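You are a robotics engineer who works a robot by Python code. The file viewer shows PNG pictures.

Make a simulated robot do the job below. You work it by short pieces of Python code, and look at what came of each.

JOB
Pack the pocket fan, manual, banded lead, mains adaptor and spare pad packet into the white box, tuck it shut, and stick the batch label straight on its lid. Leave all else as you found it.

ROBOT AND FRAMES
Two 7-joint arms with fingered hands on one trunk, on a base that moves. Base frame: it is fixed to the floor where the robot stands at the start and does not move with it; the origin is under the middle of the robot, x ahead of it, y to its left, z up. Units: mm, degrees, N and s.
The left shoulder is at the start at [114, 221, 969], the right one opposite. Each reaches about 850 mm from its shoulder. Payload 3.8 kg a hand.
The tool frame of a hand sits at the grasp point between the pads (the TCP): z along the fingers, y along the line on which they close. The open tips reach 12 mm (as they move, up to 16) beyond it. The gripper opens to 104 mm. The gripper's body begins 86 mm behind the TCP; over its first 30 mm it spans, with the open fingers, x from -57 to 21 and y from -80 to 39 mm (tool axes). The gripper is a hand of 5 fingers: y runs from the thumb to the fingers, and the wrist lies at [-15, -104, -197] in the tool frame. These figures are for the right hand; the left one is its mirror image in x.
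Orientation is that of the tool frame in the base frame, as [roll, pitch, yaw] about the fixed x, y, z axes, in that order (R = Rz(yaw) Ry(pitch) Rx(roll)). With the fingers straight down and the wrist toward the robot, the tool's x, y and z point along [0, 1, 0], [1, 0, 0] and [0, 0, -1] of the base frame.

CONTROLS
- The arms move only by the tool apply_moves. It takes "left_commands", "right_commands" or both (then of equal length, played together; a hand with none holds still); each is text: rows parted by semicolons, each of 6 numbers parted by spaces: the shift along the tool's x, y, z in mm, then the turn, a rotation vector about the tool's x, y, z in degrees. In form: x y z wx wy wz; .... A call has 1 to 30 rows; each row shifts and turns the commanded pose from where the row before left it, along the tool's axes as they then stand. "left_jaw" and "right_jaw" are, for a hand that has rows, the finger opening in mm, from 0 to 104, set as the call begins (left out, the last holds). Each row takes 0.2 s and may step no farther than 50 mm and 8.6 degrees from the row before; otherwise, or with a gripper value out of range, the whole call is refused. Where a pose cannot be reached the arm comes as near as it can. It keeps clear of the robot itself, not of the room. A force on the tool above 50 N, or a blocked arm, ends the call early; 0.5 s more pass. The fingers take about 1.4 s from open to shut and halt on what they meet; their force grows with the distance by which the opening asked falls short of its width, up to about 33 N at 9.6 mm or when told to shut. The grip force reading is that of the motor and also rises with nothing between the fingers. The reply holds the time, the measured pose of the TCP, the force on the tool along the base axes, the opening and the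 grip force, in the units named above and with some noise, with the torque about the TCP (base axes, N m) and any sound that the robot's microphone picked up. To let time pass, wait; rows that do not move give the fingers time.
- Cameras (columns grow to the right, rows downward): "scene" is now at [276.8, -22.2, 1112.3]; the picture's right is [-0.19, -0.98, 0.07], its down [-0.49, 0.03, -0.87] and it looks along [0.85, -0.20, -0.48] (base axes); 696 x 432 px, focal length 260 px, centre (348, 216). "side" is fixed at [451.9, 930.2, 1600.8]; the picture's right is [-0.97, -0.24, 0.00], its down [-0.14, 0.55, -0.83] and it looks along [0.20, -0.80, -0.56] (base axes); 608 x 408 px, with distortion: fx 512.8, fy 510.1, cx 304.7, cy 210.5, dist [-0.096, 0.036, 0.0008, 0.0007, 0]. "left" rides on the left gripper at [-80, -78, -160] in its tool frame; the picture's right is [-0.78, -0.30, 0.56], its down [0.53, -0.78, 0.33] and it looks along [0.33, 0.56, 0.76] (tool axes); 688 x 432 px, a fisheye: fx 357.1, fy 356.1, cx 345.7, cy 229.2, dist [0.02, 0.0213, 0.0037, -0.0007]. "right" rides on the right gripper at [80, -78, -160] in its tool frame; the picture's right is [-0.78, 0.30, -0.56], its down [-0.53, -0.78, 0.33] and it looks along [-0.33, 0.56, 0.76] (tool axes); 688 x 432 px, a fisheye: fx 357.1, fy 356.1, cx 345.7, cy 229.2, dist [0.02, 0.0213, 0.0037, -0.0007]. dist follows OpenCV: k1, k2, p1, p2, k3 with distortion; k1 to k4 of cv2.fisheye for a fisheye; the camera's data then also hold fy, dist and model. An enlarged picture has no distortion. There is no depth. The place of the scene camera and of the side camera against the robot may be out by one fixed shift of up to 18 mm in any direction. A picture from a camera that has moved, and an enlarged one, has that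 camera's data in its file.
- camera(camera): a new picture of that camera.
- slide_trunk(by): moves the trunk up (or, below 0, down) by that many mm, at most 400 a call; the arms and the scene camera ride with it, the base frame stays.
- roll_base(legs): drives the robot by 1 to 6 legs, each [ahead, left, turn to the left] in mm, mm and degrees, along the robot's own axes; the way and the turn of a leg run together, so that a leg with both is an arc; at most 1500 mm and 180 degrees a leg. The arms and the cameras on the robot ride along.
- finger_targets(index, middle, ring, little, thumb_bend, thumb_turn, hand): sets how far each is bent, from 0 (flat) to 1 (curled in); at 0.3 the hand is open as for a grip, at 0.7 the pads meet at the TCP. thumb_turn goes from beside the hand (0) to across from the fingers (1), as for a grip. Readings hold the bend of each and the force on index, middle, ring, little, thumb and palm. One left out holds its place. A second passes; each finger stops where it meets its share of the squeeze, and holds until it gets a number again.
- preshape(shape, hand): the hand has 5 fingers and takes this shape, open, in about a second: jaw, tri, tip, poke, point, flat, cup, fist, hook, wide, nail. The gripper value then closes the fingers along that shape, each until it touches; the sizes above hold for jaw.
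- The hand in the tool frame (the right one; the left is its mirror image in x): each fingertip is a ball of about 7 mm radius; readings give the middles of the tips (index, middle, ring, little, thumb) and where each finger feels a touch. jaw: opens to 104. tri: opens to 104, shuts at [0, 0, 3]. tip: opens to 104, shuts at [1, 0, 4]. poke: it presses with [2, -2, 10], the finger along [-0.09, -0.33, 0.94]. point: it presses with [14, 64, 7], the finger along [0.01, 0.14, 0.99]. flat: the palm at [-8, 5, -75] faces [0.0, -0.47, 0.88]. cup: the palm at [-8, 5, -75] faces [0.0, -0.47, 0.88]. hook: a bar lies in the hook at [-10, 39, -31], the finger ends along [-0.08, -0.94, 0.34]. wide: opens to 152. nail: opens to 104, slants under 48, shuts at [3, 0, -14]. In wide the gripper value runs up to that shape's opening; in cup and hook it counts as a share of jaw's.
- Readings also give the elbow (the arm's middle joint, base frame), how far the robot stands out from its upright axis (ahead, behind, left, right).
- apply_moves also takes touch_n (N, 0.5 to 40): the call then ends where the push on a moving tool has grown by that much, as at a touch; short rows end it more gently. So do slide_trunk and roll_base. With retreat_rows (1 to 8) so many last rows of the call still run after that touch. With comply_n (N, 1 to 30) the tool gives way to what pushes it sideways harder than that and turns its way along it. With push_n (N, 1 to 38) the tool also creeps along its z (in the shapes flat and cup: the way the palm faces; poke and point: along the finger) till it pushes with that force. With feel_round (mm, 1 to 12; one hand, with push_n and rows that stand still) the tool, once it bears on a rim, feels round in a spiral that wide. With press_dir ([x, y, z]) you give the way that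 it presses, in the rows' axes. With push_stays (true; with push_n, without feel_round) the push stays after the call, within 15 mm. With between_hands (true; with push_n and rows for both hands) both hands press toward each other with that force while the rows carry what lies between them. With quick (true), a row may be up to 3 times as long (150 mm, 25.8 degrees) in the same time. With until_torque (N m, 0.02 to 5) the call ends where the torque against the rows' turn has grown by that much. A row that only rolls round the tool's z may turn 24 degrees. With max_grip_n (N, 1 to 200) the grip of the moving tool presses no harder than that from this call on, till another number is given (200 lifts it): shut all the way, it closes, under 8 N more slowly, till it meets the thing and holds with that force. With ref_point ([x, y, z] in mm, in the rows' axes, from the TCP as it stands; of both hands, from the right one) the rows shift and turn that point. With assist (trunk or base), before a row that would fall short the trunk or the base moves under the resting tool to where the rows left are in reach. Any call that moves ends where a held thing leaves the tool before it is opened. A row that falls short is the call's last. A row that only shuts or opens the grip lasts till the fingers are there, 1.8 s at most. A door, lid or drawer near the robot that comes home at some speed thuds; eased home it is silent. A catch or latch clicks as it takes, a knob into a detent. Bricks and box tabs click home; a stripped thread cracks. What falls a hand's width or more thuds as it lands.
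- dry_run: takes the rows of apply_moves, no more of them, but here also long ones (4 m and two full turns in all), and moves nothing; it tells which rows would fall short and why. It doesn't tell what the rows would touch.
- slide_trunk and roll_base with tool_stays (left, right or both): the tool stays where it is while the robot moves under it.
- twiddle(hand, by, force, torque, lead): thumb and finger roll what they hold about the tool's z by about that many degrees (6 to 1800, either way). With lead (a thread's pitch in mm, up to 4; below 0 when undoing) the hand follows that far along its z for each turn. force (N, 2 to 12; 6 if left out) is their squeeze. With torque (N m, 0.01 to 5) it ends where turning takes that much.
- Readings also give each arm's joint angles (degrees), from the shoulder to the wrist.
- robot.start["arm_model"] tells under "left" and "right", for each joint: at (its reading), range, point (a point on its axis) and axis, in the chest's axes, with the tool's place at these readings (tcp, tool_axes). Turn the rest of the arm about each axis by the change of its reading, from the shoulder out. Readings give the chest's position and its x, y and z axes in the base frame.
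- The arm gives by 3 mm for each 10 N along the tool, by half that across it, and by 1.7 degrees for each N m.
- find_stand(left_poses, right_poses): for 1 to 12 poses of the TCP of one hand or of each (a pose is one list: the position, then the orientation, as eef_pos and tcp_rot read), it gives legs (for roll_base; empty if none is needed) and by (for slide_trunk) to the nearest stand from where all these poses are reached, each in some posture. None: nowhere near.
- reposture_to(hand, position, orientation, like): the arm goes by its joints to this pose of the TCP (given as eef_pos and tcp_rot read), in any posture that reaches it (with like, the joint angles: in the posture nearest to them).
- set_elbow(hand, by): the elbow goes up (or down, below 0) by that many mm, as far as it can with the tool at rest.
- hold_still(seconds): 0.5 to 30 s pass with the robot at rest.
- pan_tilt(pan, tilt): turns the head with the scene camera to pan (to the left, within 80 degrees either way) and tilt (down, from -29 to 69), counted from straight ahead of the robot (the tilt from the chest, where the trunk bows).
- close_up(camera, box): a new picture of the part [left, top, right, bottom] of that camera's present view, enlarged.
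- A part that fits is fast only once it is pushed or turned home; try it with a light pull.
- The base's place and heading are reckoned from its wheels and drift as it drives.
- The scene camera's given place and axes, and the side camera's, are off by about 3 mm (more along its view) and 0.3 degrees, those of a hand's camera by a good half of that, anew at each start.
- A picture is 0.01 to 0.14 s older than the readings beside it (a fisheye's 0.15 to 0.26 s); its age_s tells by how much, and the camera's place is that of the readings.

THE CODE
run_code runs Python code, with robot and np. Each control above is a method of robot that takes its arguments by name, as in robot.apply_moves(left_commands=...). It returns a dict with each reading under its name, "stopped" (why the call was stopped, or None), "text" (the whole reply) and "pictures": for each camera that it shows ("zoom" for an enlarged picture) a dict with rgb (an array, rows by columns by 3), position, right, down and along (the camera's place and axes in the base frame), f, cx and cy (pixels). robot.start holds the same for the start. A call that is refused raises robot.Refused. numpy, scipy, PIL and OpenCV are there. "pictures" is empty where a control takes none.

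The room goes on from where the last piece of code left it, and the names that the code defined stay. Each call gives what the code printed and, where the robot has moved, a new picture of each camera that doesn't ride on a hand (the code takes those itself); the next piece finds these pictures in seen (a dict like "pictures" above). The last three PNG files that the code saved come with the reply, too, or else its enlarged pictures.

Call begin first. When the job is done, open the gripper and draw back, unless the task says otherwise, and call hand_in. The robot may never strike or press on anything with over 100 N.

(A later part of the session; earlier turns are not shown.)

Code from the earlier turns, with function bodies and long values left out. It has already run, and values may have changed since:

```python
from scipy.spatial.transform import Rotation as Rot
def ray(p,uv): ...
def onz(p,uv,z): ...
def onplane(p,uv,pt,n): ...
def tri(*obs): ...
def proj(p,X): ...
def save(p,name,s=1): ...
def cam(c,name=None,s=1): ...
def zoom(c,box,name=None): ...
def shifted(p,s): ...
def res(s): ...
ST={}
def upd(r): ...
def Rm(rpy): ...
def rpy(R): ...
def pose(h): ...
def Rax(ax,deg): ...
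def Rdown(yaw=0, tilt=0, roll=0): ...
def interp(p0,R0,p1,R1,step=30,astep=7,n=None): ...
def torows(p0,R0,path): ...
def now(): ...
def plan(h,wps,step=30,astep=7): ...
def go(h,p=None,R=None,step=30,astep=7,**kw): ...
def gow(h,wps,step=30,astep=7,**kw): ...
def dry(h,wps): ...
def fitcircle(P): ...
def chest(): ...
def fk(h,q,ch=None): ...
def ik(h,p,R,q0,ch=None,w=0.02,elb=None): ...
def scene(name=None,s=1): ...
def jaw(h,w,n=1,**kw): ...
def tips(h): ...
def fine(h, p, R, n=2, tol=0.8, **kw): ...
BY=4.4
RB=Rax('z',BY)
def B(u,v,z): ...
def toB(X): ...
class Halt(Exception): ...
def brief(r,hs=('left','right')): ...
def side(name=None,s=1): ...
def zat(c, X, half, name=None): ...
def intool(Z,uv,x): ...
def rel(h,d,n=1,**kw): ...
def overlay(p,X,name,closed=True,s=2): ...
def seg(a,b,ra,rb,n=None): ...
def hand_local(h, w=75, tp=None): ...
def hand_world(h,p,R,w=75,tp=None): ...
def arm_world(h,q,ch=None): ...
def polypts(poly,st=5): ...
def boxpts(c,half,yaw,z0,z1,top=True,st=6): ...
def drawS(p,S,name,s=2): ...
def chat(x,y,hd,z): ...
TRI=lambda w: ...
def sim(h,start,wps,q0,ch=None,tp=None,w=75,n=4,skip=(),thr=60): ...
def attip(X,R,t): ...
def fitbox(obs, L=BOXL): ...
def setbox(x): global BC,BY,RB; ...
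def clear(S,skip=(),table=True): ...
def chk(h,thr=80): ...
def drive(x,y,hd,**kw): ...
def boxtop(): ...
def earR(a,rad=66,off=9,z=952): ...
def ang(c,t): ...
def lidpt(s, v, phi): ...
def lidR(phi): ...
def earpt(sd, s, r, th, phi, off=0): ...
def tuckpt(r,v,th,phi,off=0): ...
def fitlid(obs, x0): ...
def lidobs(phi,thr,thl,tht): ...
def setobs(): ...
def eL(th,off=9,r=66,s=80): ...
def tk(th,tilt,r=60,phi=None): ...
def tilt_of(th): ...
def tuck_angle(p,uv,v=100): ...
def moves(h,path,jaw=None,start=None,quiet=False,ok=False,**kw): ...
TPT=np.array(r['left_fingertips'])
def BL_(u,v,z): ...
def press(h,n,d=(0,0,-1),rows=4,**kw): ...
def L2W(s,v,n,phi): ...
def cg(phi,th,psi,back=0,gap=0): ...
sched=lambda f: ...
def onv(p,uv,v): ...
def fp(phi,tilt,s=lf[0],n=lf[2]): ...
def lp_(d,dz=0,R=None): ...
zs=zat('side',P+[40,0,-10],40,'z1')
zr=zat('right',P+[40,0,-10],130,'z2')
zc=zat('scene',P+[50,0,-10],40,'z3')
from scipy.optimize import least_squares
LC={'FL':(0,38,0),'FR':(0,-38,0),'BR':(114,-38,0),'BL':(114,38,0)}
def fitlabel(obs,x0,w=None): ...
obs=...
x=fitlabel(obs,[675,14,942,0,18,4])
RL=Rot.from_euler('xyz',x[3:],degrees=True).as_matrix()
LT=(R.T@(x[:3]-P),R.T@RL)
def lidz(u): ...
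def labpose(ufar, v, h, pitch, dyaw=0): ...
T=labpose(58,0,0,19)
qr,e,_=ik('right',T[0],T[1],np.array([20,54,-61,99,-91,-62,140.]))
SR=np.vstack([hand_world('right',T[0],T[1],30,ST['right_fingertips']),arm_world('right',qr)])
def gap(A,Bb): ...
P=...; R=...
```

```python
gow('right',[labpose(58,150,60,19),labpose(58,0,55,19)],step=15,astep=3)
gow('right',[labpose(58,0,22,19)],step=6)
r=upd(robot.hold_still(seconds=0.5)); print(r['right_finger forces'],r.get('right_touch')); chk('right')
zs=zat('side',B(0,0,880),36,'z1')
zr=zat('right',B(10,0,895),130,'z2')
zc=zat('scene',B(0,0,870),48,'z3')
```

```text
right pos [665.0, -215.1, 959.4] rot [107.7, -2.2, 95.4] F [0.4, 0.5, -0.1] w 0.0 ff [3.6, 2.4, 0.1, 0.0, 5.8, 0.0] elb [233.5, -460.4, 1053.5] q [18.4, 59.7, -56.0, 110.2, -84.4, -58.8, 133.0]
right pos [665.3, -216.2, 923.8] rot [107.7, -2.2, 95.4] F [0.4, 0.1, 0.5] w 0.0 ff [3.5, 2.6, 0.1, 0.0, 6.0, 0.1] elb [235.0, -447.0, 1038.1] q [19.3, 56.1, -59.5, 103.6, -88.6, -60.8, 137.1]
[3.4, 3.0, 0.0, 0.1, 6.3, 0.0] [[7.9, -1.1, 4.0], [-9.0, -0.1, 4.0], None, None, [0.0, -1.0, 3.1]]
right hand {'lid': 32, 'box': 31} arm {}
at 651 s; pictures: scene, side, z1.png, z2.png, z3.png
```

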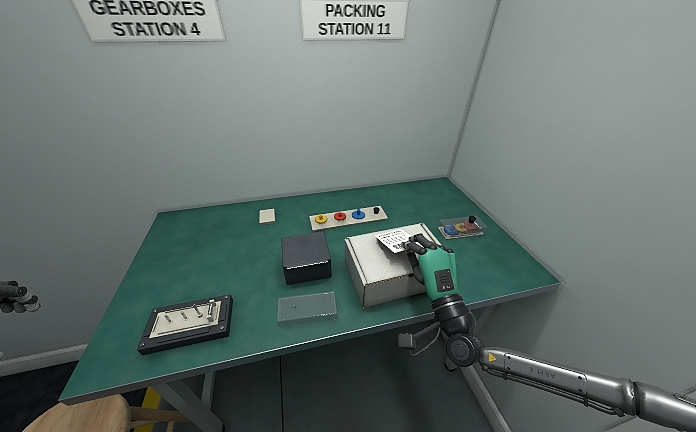

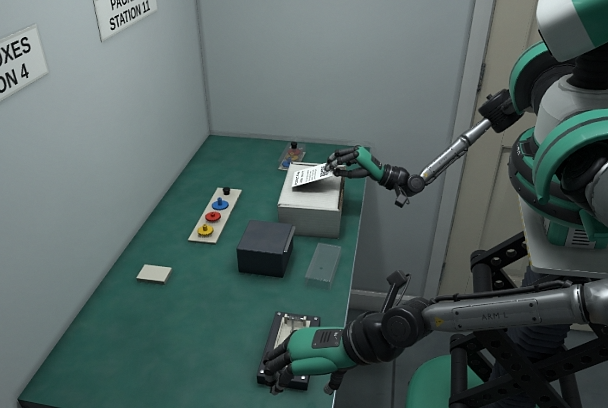

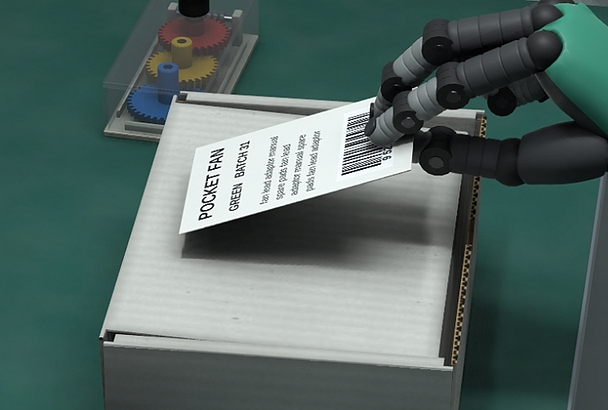

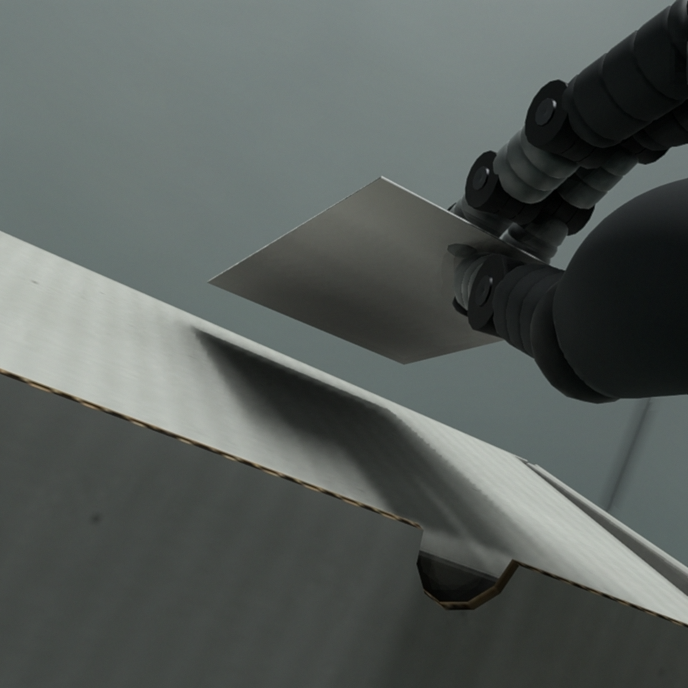

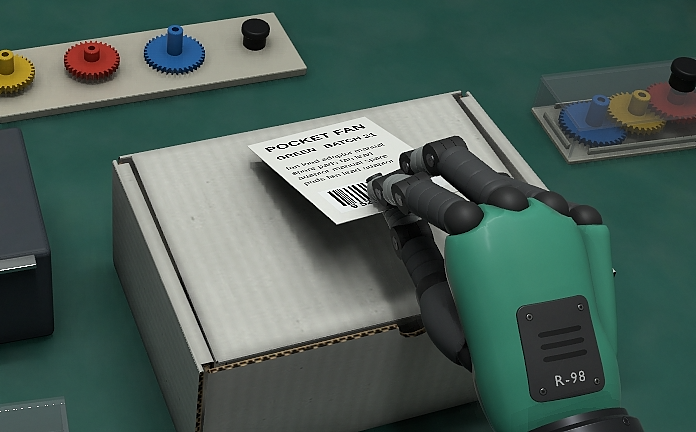

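```python
obs=[(zs,'BL',(179,234)),(zs,'BR',(195,151)),(zs,'FL',(411,168)),(zr,'FL',(382,177)),(zr,'BL',(208,283)),(zr,'BR',(405,363)),(zc,'BL',(247,145)),(zc,'BR',(366,117)),(zc,'FL',(335,224))]
x=fitlabel(obs,[655,-215,930,0,18,7])
x2=fitlabel(obs[:3]+obs[6:],x)
P,R=pose('right'); RL=Rot.from_euler('xyz',x[3:],degrees=True).as_matrix()
print((R.T@(x[:3]-P)).round(1), np.degrees(Rot.from_matrix(LT[1].T@R.T@RL).as_rotvec()).round(1))
bl=tri((zc,(112,160)),(zs,(99,340))); fl=tri((zc,(203,371)),(zs,(462,371))); br=tri((zc,(469,92)),(zs,(177,92)))
print(bl,fl,br); 
d=bl[0]-br[0]; print('back edge yaw',np.degrees(np.arctan2(-d[0],d[1])),np.linalg.norm(d)); d=bl[0]-fl[0]; print('left edge yaw',np.degrees(np.arctan2(d[1],d[0])),np.linalg.norm(d))
print([toB(c[0]).round(1) for c in (bl,fl,br)])
RL2=Rot.from_euler('xyz',x2[3:],degrees=True).as_matrix()
print({k:toB(x2[:3]+RL2@np.array(v)).round(1) for k,v in LC.items()})
```

```text
label [ 656.8 -215.7  927.9   -1.6   21.2    8.4] res [1.4 0.5 1.  1.4 1.  0.8 0.5 0.2 0.9]
label [ 656.1 -214.9  929.2   -1.1   21.3    8.3] res [0.6 0.6 0.1 0.2 0.4 0.4]
[ 1.4  1.2 -9.2] [-2.   1.8  1.5]
(array([770.26, -86.07, 873.94]), [1.5, 1.5]) (array([ 612.9 , -105.88,  873.47]), [2.0, 2.0]) (array([ 798.23, -317.71,  872.73]), [0.3, 0.3])
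back edge yaw 6.885680019792698 233.3249033359041
left edge yaw 7.176625298274062 158.6002899748848
[array([ 79.4, 115.6, 873.9]), array([-79.2, 114.9, 873.5]), array([  79.4, -117.7,  872.7])]
{'FL': array([-50.6,  39.4, 928.6]), 'FR': array([-48.2, -36.5, 929.9]), 'BR': array([ 57.9, -33.9, 888.4]), 'BL': array([ 55.5,  42.1, 887.1])}
at 651 s; pictures: none, as the robot has not moved
```

```python
xm=(x+x2)/2; RL=Rot.from_euler('xyz',xm[3:],degrees=True).as_matrix()
LT=(R.T@(xm[:3]-P),R.T@RL)
Tn=labpose(60,-1,14,20.5); print(Tn[0].round(1),rpy(Tn[1]))
go('right',*Tn,step=4)
upd(robot.preshape(shape='point',hand='left')); print(ST['left_fingertips'])
RLf=Rdown(-50,10)
def lf(u,v,z,R=None):
    R=RLf if R is None else R; return (attip(B(u,v,z),R,ST['left_fingertips'][0]),R)
wl=[([640,300,1010],Rdown(-25,10)),([680,60,1010],RLf),lf(50,10,950)]
sim('left',pose('left'),wl,ST['left_joint angles'],tp=ST['left_fingertips'],thr=80)
dry('left',wl);
```

```text
[ 667.8 -218.   919.9] [107.12  -3.48  93.39]
right pos [668.4, -218.7, 919.0] rot [106.8, -3.7, 93.6] F [0.1, -0.9, 0.3] w 0.0 ff [3.4, 3.1, 0.1, 0.0, 6.3, 0.0] elb [240.1, -442.8, 1033.0] q [19.1, 54.2, -59.3, 101.7, -88.8, -62.6, 137.8]
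[[-14.1, 64.2, -1.4], [10.3, -8.8, -52.4], [24.7, -10.4, -58.7], [37.2, -10.1, -62.3], [-18.0, 33.5, -28.1]]
[ 640.  300. 1010.] err 0.0 q [ 46.  81. -43. 114.  79. -45.   6.] elb [ 222.  507. 1180.] {}
[ 680.   60. 1010.] err 0.0 q [ 62.  41. -55. 101.  69. -60.  -1.] elb [ 374.  396. 1103.] {}
[ 724. -137.  937.] err 0.0 q [ 67.   5. -66.  68.  53. -50.   4.] elb [ 432.  225. 1089.] {'h.lid': 72, 'h.box': 77}
every row is in reach
left fingertips at the last pose, as now bent (base frame): [[753.0, -193.0, 954.0], [720.0, -117.0, 991.0], [730.0, -105.0, 997.0], [738.0, -96.0, 1000.0], [727.0, -170.0, 975.0]]
at 653 s; pictures: scene, side
```

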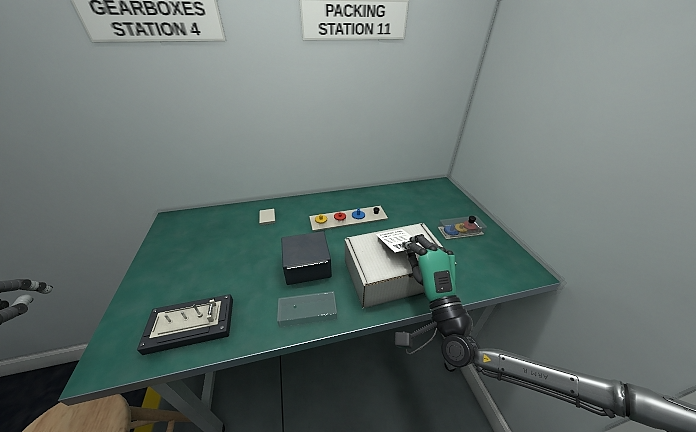

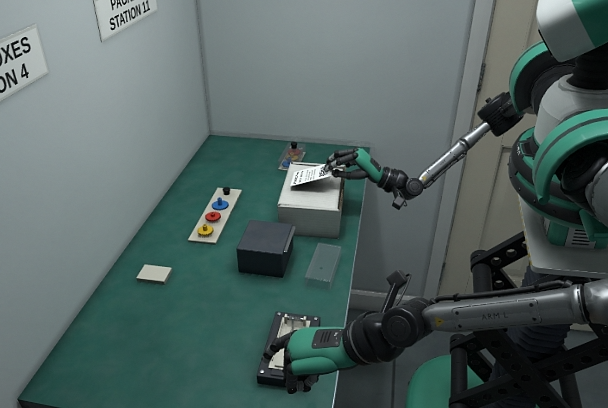

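```python
def labpts():
    P,R=pose('right'); o=P+R@LT[0]; RL=R@LT[1]
    return {k:o+RL@np.array(v) for k,v in LC.items()}
zs=zat('side',B(0,0,880),36,'z1')
zr=zat('right',B(10,0,895),130,'z2')
zc=zat('scene',B(0,0,870),48,'z3')
lp=labpts()
for nm,z in (('s',zs),('r',zr),('c',zc)): print(nm,{k:proj(z,v)[0].round() for k,v in lp.items()})
```

```text
s {'FL': array([402., 173.]), 'FR': array([414.,  93.]), 'BR': array([191., 152.]), 'BL': array([169., 233.])}
r {'FL': array([385., 175.]), 'FR': array([637., 312.]), 'BR': array([411., 369.]), 'BL': array([213., 285.])}
c {'FL': array([337., 223.]), 'FR': array([474., 194.]), 'BR': array([371., 118.]), 'BL': array([252., 141.])}
at 653 s; pictures: z1.png, z2.png, z3.png
```

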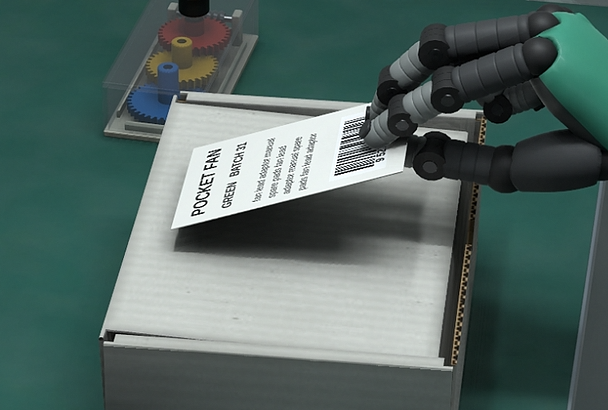

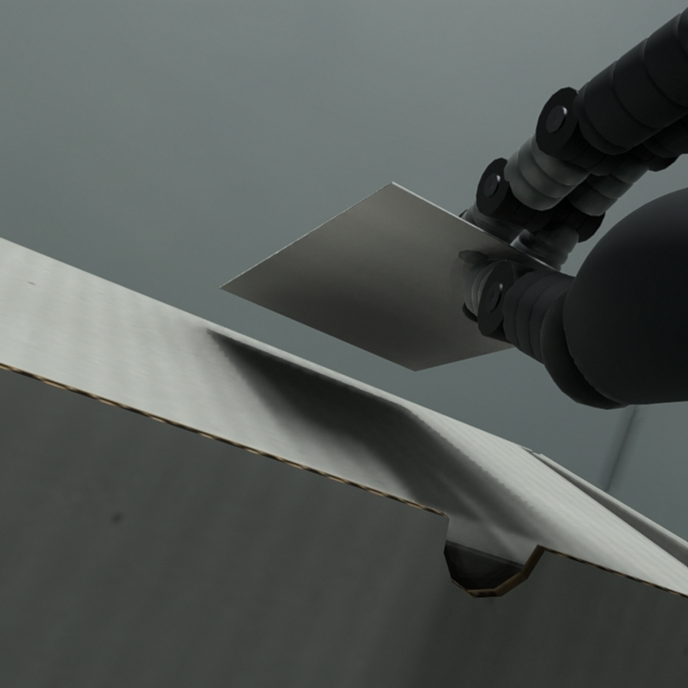

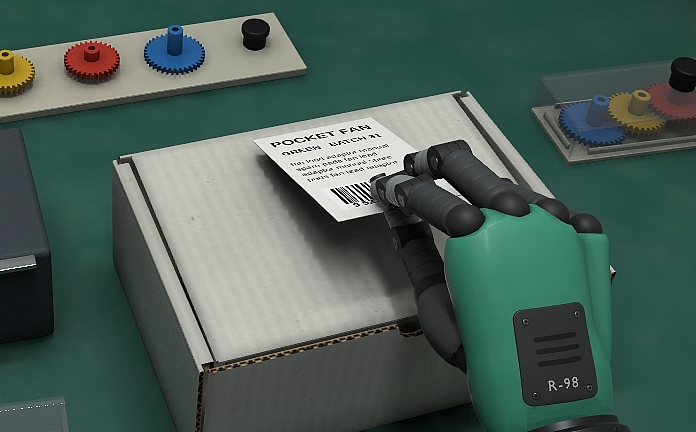

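```python
p_before=pose('right')[0]
gow('left',wl[:2]+[lf(50,10,935)],step=25,astep=5)
print(pose('right')[0]-p_before, ST['right_finger forces'], ST['chest position'])
print([toB(t).round(1) for t in tips('left')])
zc=zat('scene',B(0,0,870),48,'z3')
zl=zat('left',B(20,0,880),90,'z1')
zr=zat('right',B(10,0,895),130,'z2')
```

```text
left pos [723.7, -135.2, 926.7] rot [169.8, 0.2, 40.0] F [-0.3, 0.7, -0.5] w 96.3 ff [0.1, 0.0, 0.0, 0.0, 0.1, 0.1] elb [427.4, 220.1, 1072.2] q [63.3, 4.6, -61.9, 67.8, 50.1, -51.2, 2.1]
[0.1 0.5 0.3] [3.4, 3.1, 0.1, 0.0, 6.6, 0.0] [130.4, 0.3, 1217.2]
[array([ 49.2,  12.9, 939.1]), array([ 26.5,  92.6, 981.2]), array([ 36.8, 103.5, 985.7]), array([ 46.9, 109.9, 991.3]), array([ 27.4,  41.4, 958.7])]
at 659 s; pictures: scene, side, z3.png, z1.png, z2.png
```

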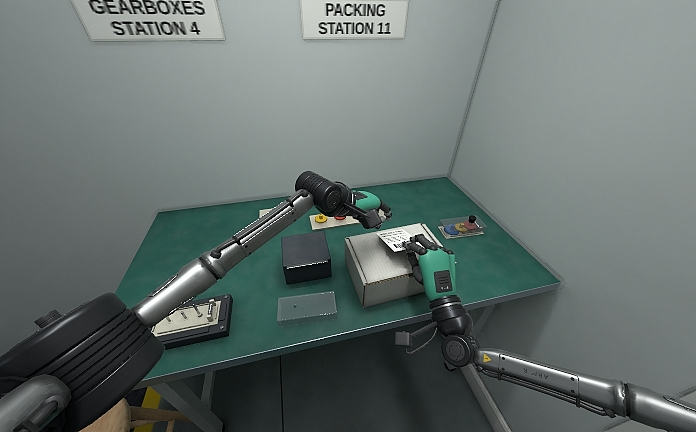

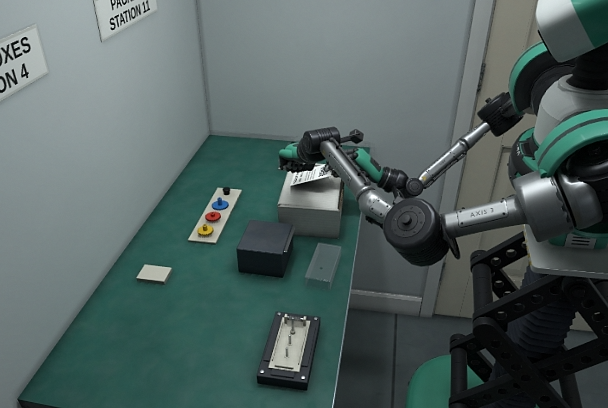

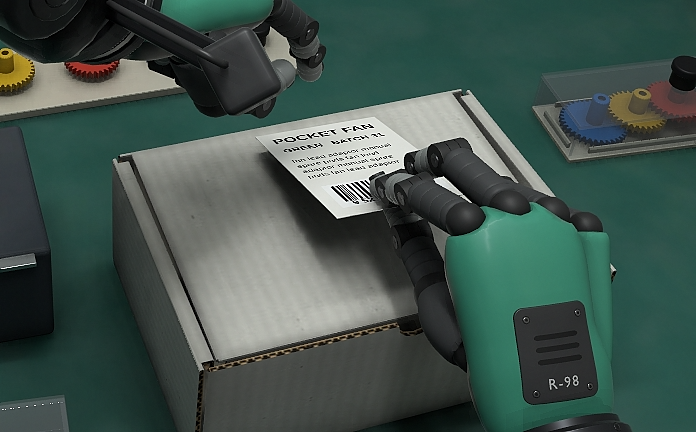

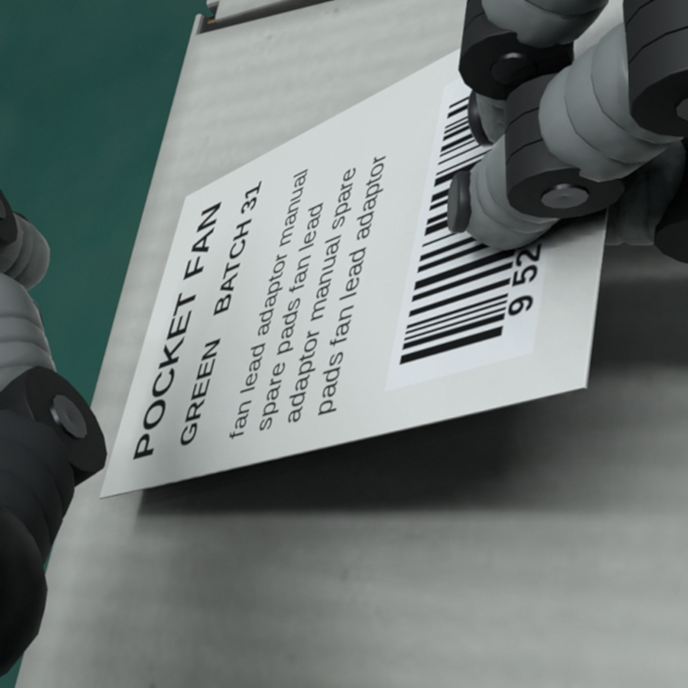

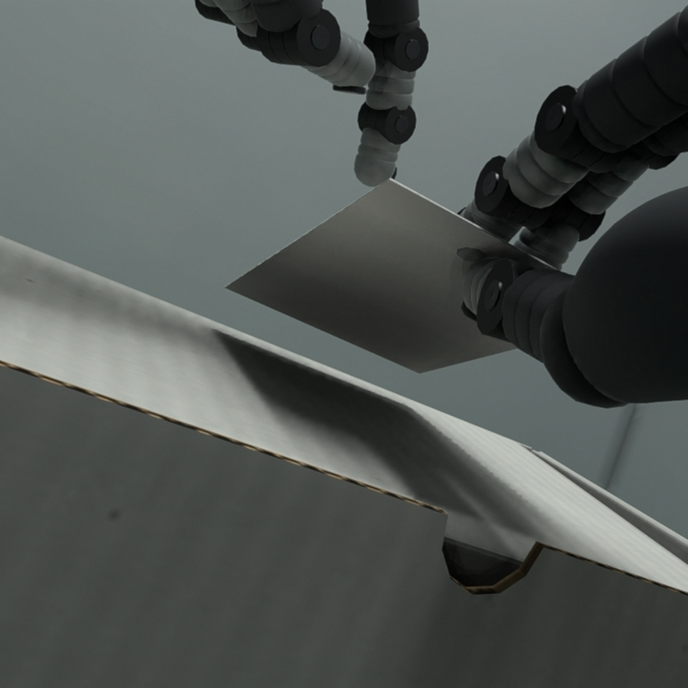

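```python
obs=[(zl,'BL',(100,498)),(zl,'BR',(186,196)),(zl,'FL',(587,388)),(zr,'FL',(391,179)),(zr,'BL',(226,288)),(zr,'BR',(423,373)),(zc,'BL',(256,138)),(zc,'BR',(374,117)),(zc,'FL',(337,219))]
x=fitlabel(obs,[655,-215,930,0,18,7])
x2=fitlabel(obs[:3]+obs[6:],x); x3=fitlabel(obs[3:],x)
a=onz(zl,(197,15),871); b=onz(zl,(15,688),871); print(toB(a),toB(b)); d=b-a; print('hinge yaw (left cam)',np.degrees(np.arctan2(-d[0],d[1])))
a=onz(zc,(452,91),871); b=onz(zc,(131,154),871); print(toB(a),toB(b)); d=b-a; print('hinge yaw (scene)',np.degrees(np.arctan2(-d[0],d[1])))
P,R=pose('right'); RL=Rot.from_euler('xyz',x[3:],degrees=True).as_matrix()
print((R.T@(x[:3]-P)).round(1), np.degrees(Rot.from_matrix(LT[1].T@R.T@RL).as_rotvec()).round(1))
print({k:toB(x[:3]+RL@np.array(v)).round(1) for k,v in LC.items()})
```

```text
label [ 659.3 -218.2  923.8    0.4   20.1    6. ] res [0.3 0.4 0.6 0.7 1.1 1.2 0.3 1.3 0.8]
label [ 658.7 -217.4  925.1    0.5   20.4    6.1] res [0.4 0.1 0.4 0.6 0.7 0.3]
label [ 659.7 -218.4  924.1    0.3   20.3    6. ] res [0.6 0.9 1.1 0.5 1.5 0.7]
[  82.96 -114.82  871.  ] [ 82.26  72.35 871.  ]
hinge yaw (left cam) 7.115083942033771
[  83.22 -107.75  871.  ] [ 81.12 103.98 871.  ]
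hinge yaw (scene) 7.47024178687984
[  0.7   1.5 -10. ] [ 0.6 -0.  -1.1]
{'FL': array([-45.9,  35.7, 924.1]), 'FR': array([-47.3, -40.2, 923.6]), 'BR': array([ 59.7, -41.9, 884.4]), 'BL': array([ 61.1,  34.1, 884.8])}
at 659 s; pictures: none, as the robot has not moved
```

```python
LT=(R.T@(x[:3]-P),R.T@RL)
Tn=labpose(60.5,-2,6,20,0.1); print(Tn[0].round(1),rpy(Tn[1]))
go('right',*Tn,step=3)
def look3():
    global zc,zl,zr
    zc=zat('scene',B(0,0,870),48,'z3')
    zl=zat('left',B(20,0,880),90,'z1')
    zr=zat('right',B(10,0,895),130,'z2')
    lp=labpts()
    for nm,z in (('l',zl),('r',zr),('c',zc)): print(nm,{k:proj(z,v)[0].round() for k,v in lp.items()})
look3()
```

```text
[ 668.5 -217.9  911.2] [106.64  -3.36  94.73]
right pos [667.4, -218.0, 912.0] rot [106.4, -3.2, 94.3] F [-0.5, -0.6, -0.3] w 0.0 ff [3.4, 3.1, 0.0, 0.1, 6.5, 0.0] elb [237.6, -437.7, 1028.5] q [19.3, 53.6, -59.9, 100.0, -90.7, -62.7, 139.3]
l {'FL': array([614., 413.]), 'FR': array([655., -23.]), 'BR': array([200., 213.]), 'BL': array([123., 515.])}
r {'FL': array([374., 183.]), 'FR': array([630., 323.]), 'BR': array([403., 385.]), 'BL': array([205., 298.])}
c {'FL': array([337., 234.]), 'FR': array([474., 205.]), 'BR': array([373., 126.]), 'BL': array([254., 148.])}
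at 660 s; pictures: scene, side, z3.png, z1.png, z2.png
```

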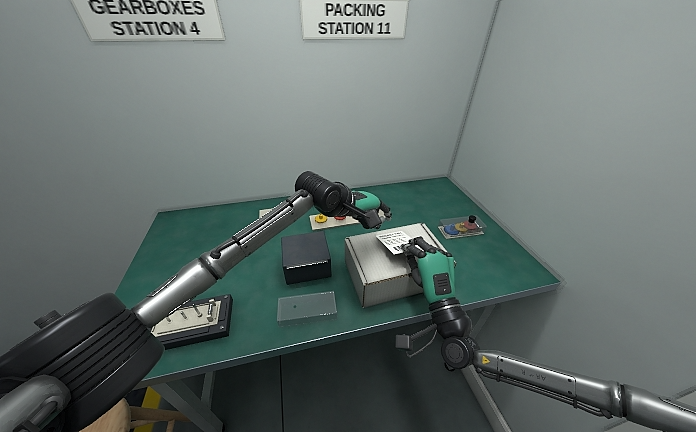

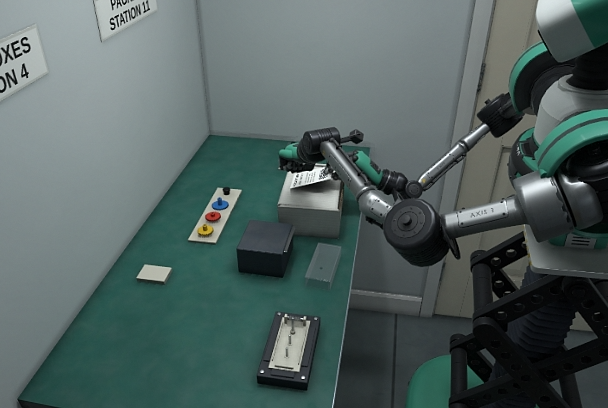

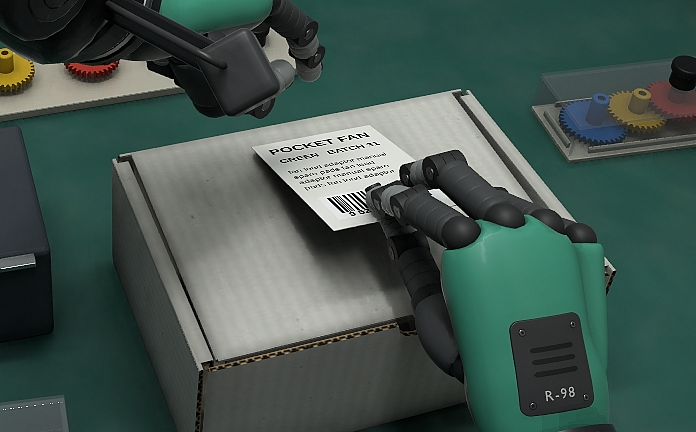

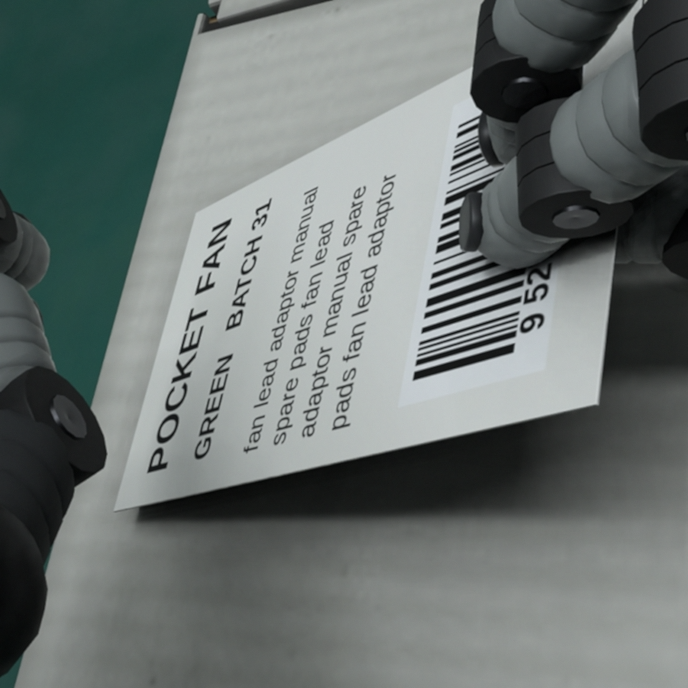

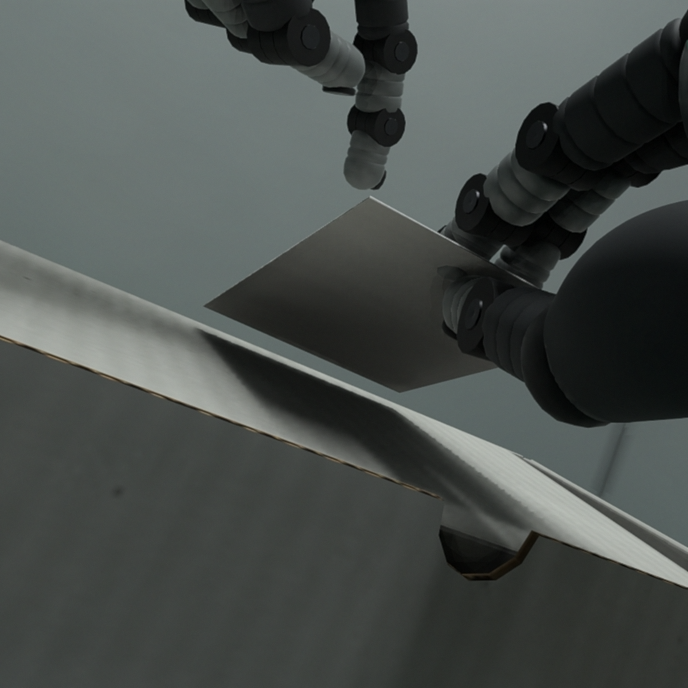

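```python
obs=[(zl,'BL',(114,511)),(zl,'BR',(196,212)),(zl,'FL',(599,405)),(zr,'FL',(370,196)),(zr,'BL',(204,306)),(zr,'BR',(401,391)),(zc,'BL',(251,147)),(zc,'BR',(370,125)),(zc,'FL',(333,231))]
x=fitlabel(obs,x); x2=fitlabel(obs[:3]+obs[6:],x)
P,R=pose('right'); RL=Rot.from_euler('xyz',x[3:],degrees=True).as_matrix()
print({k:toB(x[:3]+RL@np.array(v)).round(1) for k,v in LC.items()})
rel('right',[0,0,-6],3,touch_n=2,ok=True)
look3()
```

```text
label [ 661.7 -219.1  913.9    0.1   19.6    6.5] res [0.7 1.1 1.3 0.4 0.6 0.4 1.4 1.1 1.2]
label [ 659.1 -217.3  917.7    0.4   20.     6.5] res [1.1 0.7 1.  1.  0.8 1. ]
{'FL': array([-44.1,  34.6, 914. ]), 'FR': array([-44.6, -41.4, 913.9]), 'BR': array([ 62.8, -42.1, 875.6]), 'BL': array([ 63.3,  33.9, 875.6])}
right pos [668.7, -217.1, 905.3] rot [106.4, -3.1, 94.3] F [-0.4, -0.2, 0.0] w 0.0 ff [3.5, 3.1, 0.1, 0.0, 6.5, 0.1] elb [239.4, -438.3, 1026.1] q [19.4, 52.9, -60.2, 98.7, -91.3, -62.9, 140.0]
l {'FL': array([617., 440.]), 'FR': array([657.,  11.]), 'BR': array([209., 232.]), 'BL': array([135., 530.])}
r {'FL': array([355., 199.]), 'FR': array([612., 337.]), 'BR': array([388., 398.]), 'BL': array([189., 312.])}
c {'FL': array([332., 241.]), 'FR': array([469., 212.]), 'BR': array([369., 133.]), 'BL': array([251., 156.])}
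at 661 s; pictures: scene, side, z3.png, z1.png, z2.png
```

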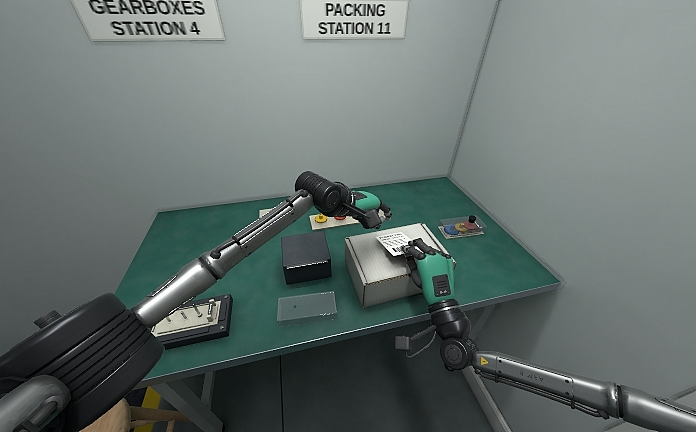

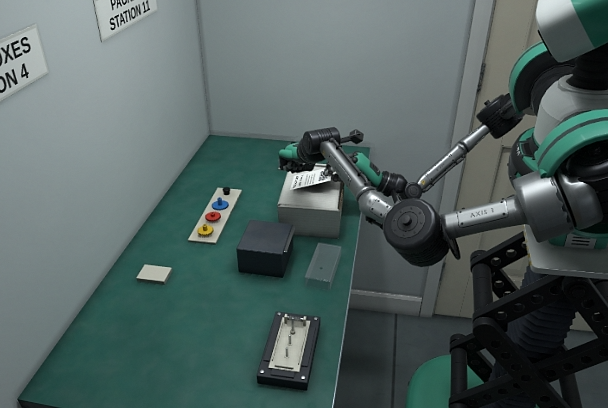

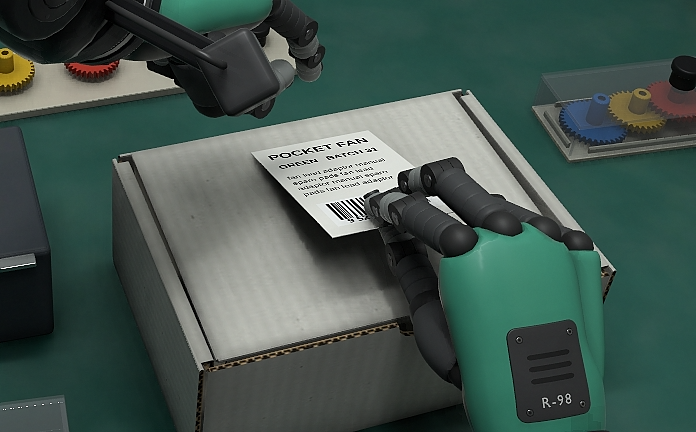

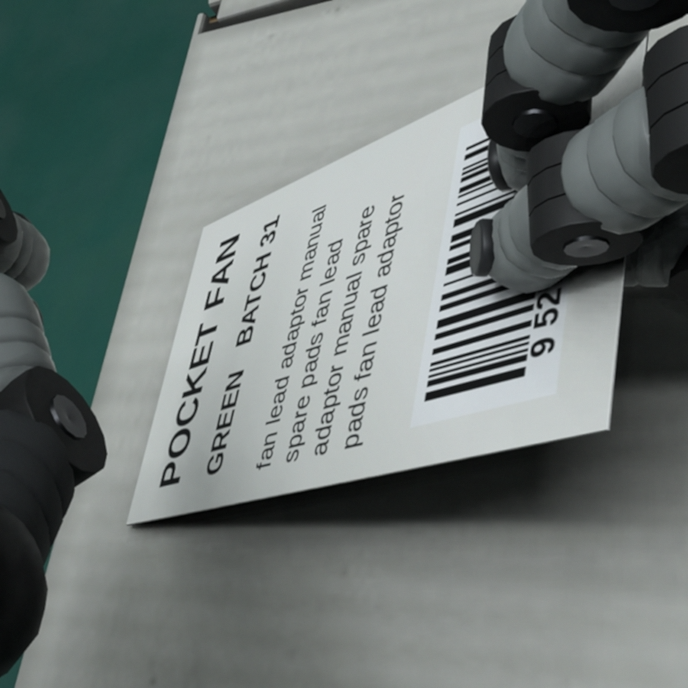

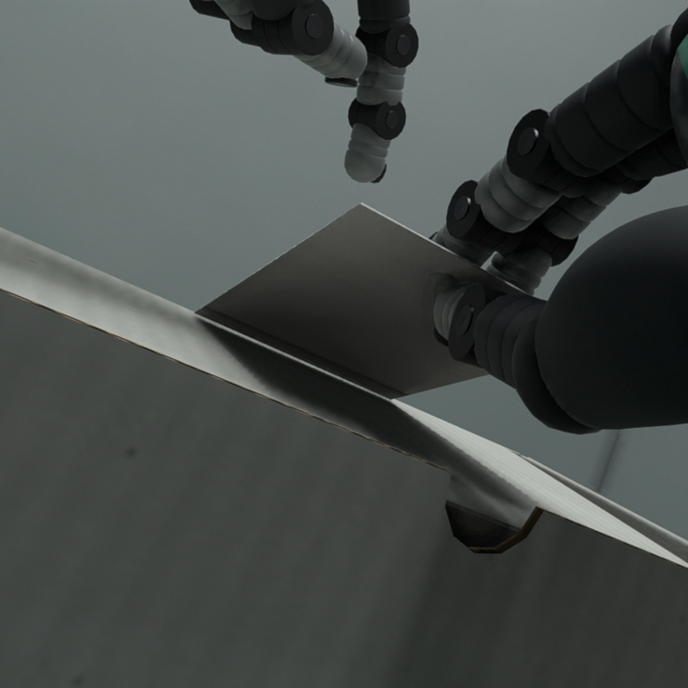

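```python
def yw(a,b): d=b-a; return np.degrees(np.arctan2(-d[0],d[1]))
a=onz(zl,(204,227),872); b=onz(zl,(127,524),872); print(toB(a).round(1),toB(b).round(1),yw(a,b))
a=onz(zc,(369,130),872); b=onz(zc,(250,153),872); print(toB(a).round(1),toB(b).round(1),yw(a,b))
chk('right')
P,R=pose('right'); piv=B(62,-3,871)
Rz=Rax('z',0.5)
go('right',piv+Rz@(P-piv)+[0,0,-3],Rz@R,step=1.5,touch_n=3,ok=True)
chk('right')
look3()
```

```text
[ 62.  -41.2 872. ] [ 62.7  34.9 872. ] 6.363865599377068
[ 62.2 -40.5 872. ] [ 62.3  36.2 872. ] 6.875149756127431
right hand {'lid': 12, 'box': 11} arm {}
right pos [670.1, -217.8, 903.5] rot [106.4, -3.2, 95.0] F [0.3, 0.2, 0.2] w 0.0 ff [3.4, 3.1, 0.1, 0.0, 6.4, 0.1] elb [238.7, -435.5, 1026.4] q [19.5, 52.9, -60.4, 98.0, -92.0, -62.7, 141.1]
right hand {'lid': 10, 'box': 9} arm {}
l {'FL': array([615., 440.]), 'FR': array([649.,  17.]), 'BR': array([207., 239.]), 'BL': array([136., 535.])}
r {'FL': array([354., 206.]), 'FR': array([610., 345.]), 'BR': array([385., 406.]), 'BL': array([186., 319.])}
c {'FL': array([333., 242.]), 'FR': array([468., 212.]), 'BR': array([367., 133.]), 'BL': array([250., 157.])}
at 662 s; pictures: scene, side, z3.png, z1.png, z2.png
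```

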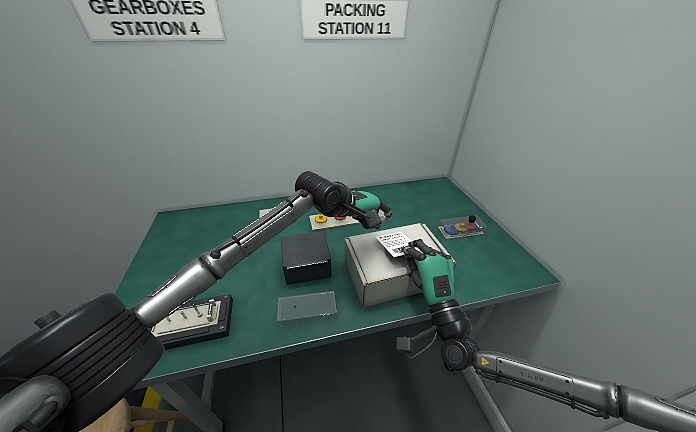

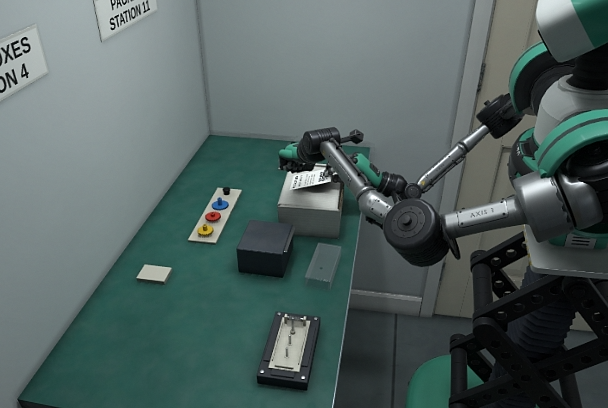

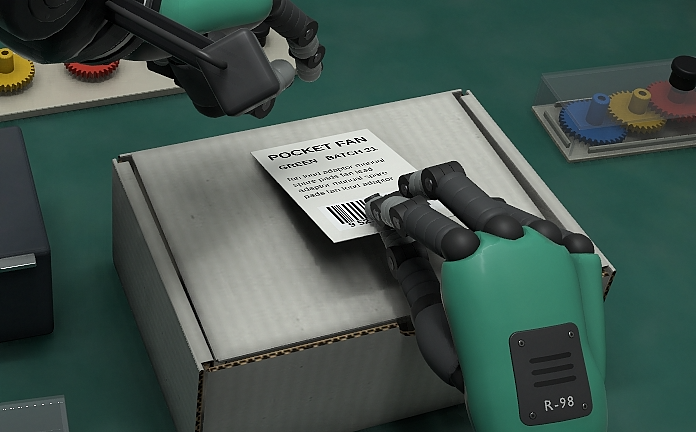

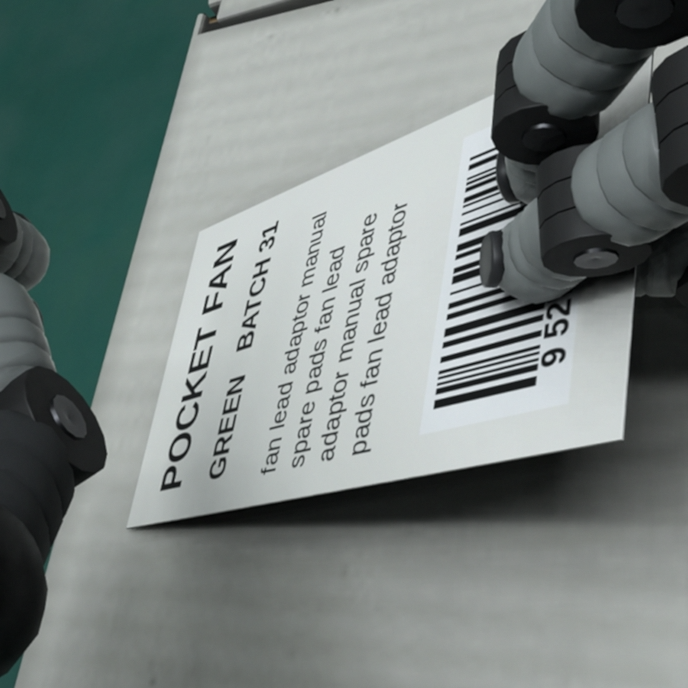

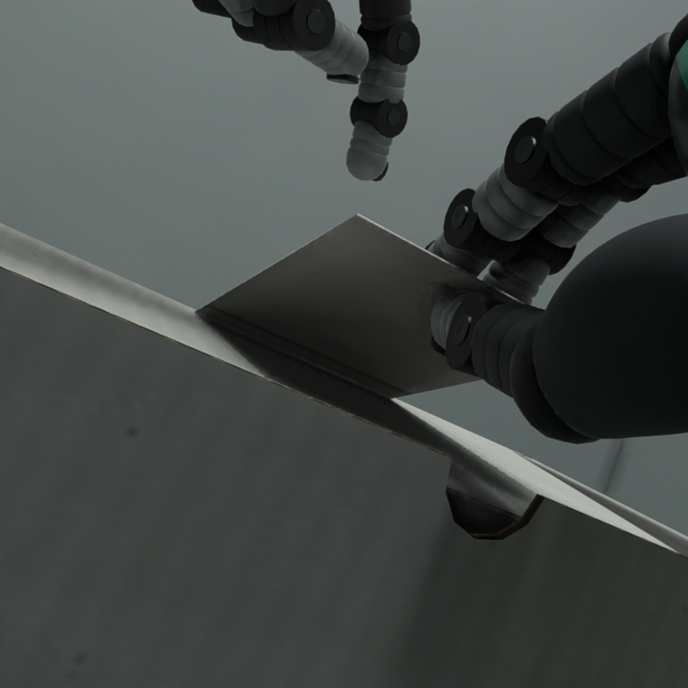

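```python
a=onz(zl,(199,232),871); b=onz(zl,(127,528),871); print(toB(a).round(1),toB(b).round(1),yw(a,b))
gow('left',[lf(53,-2,915),lf(53,-2,892)],step=6,touch_n=2)
print([toB(t).round(1) for t in tips('left')][0])
zc=zat('scene',B(20,0,870),40,'z3')
zl=zat('left',B(40,0,880),70,'z1')
zr=zat('right',B(30,0,885),90,'z2')
print(proj(zc,tips('left')[:1]),proj(zl,tips('left')[:1]),proj(zr,tips('left')[:1]))
```

```text
[ 64.  -40.8 871. ] [ 63.3  35.3 871. ] 7.38733231254039
left pos [728.0, -150.6, 878.0] rot [169.8, 0.2, 40.0] F [0.4, -0.6, 0.1] w 96.3 ff [0.1, 0.1, 0.1, 0.0, 0.0, 0.0] elb [418.2, 200.3, 1062.2] q [61.0, 0.0, -63.1, 58.5, 49.5, -44.8, -1.7]
[ 51.7  -2.9 890.4]
[[335.88 144.7 ]] [[231.58 304.97]] [[368.6 281.6]]
at 665 s; pictures: scene, side, z3.png, z1.png, z2.png
```

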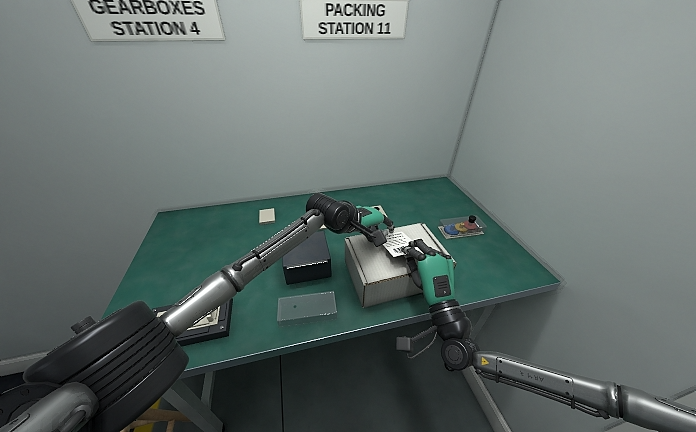

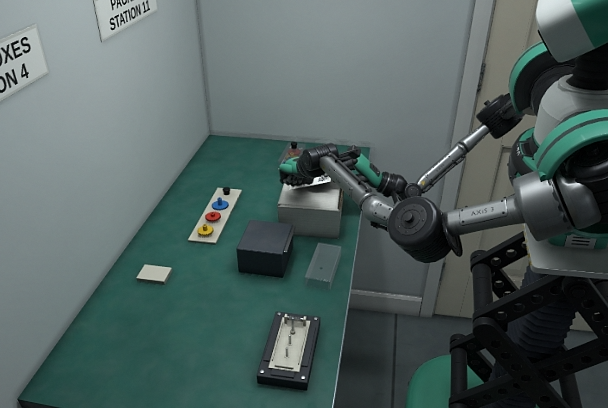

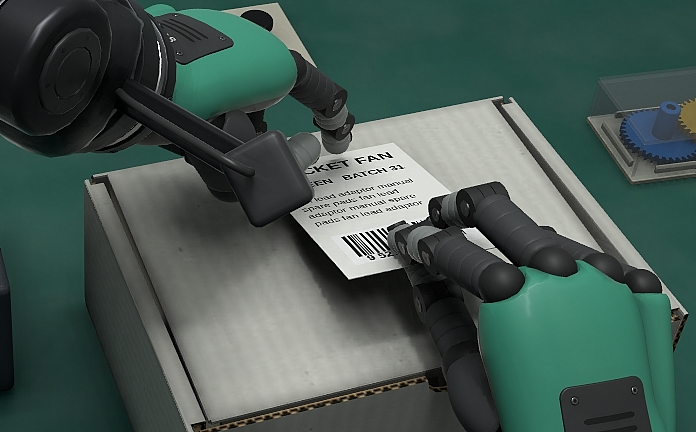

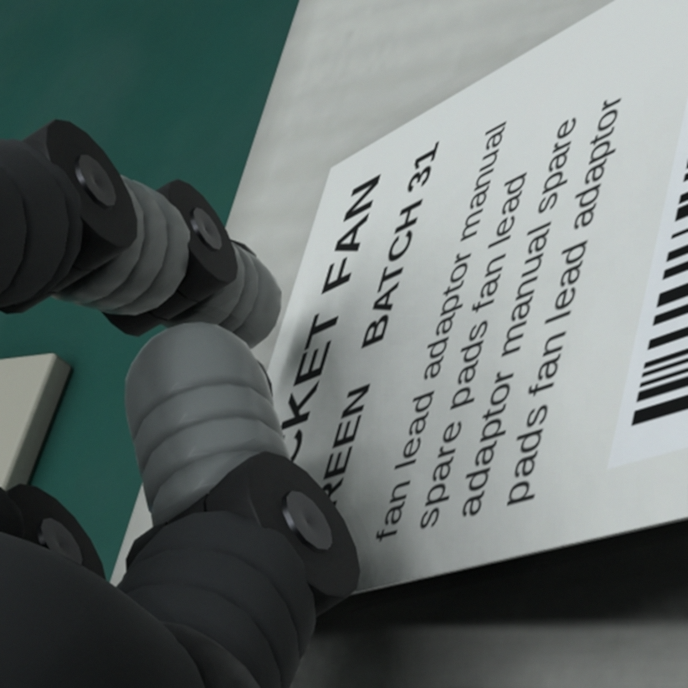

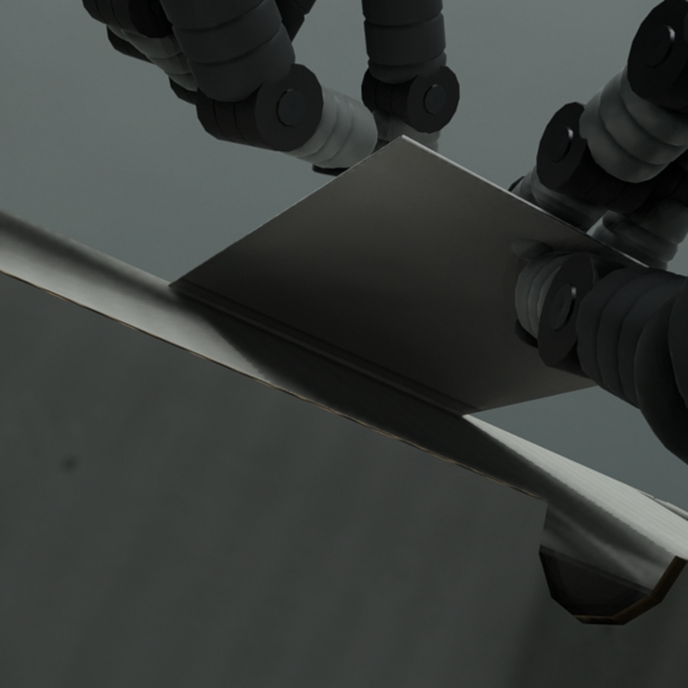

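```python
rel('left',RB@[2,0,-6],3,touch_n=1.5,ok=True)
print([toB(t).round(1) for t in tips('left')][0], ST['left_finger forces'])
r=press('left',2.5,rows=8,push_stays=True)
print([toB(t).round(1) for t in tips('left')][0], ST['left_finger forces'], r.get('left_touch'), r.get('left_mean force'), ST['right_finger forces'])
zc=zat('scene',B(20,0,870),40,'z3')
zl=zat('left',B(30,0,880),90,'z1')
zr=zat('right',B(30,0,885),90,'z2')
```

```text
left pos [731.5, -148.7, 873.9] rot [169.8, 0.2, 40.0] F [-0.7, -0.2, -0.4] w 96.3 ff [0.1, 0.1, 0.1, 0.0, 0.0, 0.0] elb [418.3, 192.7, 1061.7] q [60.9, -0.6, -63.0, 56.9, 50.1, -44.0, -2.9]
[ 55.4  -1.5 886.3] [0.1, 0.1, 0.1, 0.0, 0.0, 0.0]
left pos [731.7, -150.2, 866.7] rot [169.8, -0.1, 40.0] F [0.9, 0.3, 1.8] w 0.0 ff [2.2, 0.1, 0.0, 0.0, 0.1, 0.0] elb [417.4, 196.8, 1063.6] q [60.5, -1.1, -63.2, 55.7, 49.8, -43.0, -3.5]
[ 56.7  -3.1 878.2] [2.2, 0.1, 0.0, 0.0, 0.1, 0.0] [[-15.5, 62.6, 4.9], None, None, None, None] [0.05, 0.26, 0.4] [4.5, 2.3, 0.0, 0.0, 7.0, 0.1]
at 668 s; pictures: scene, side, z3.png, z1.png, z2.png
```

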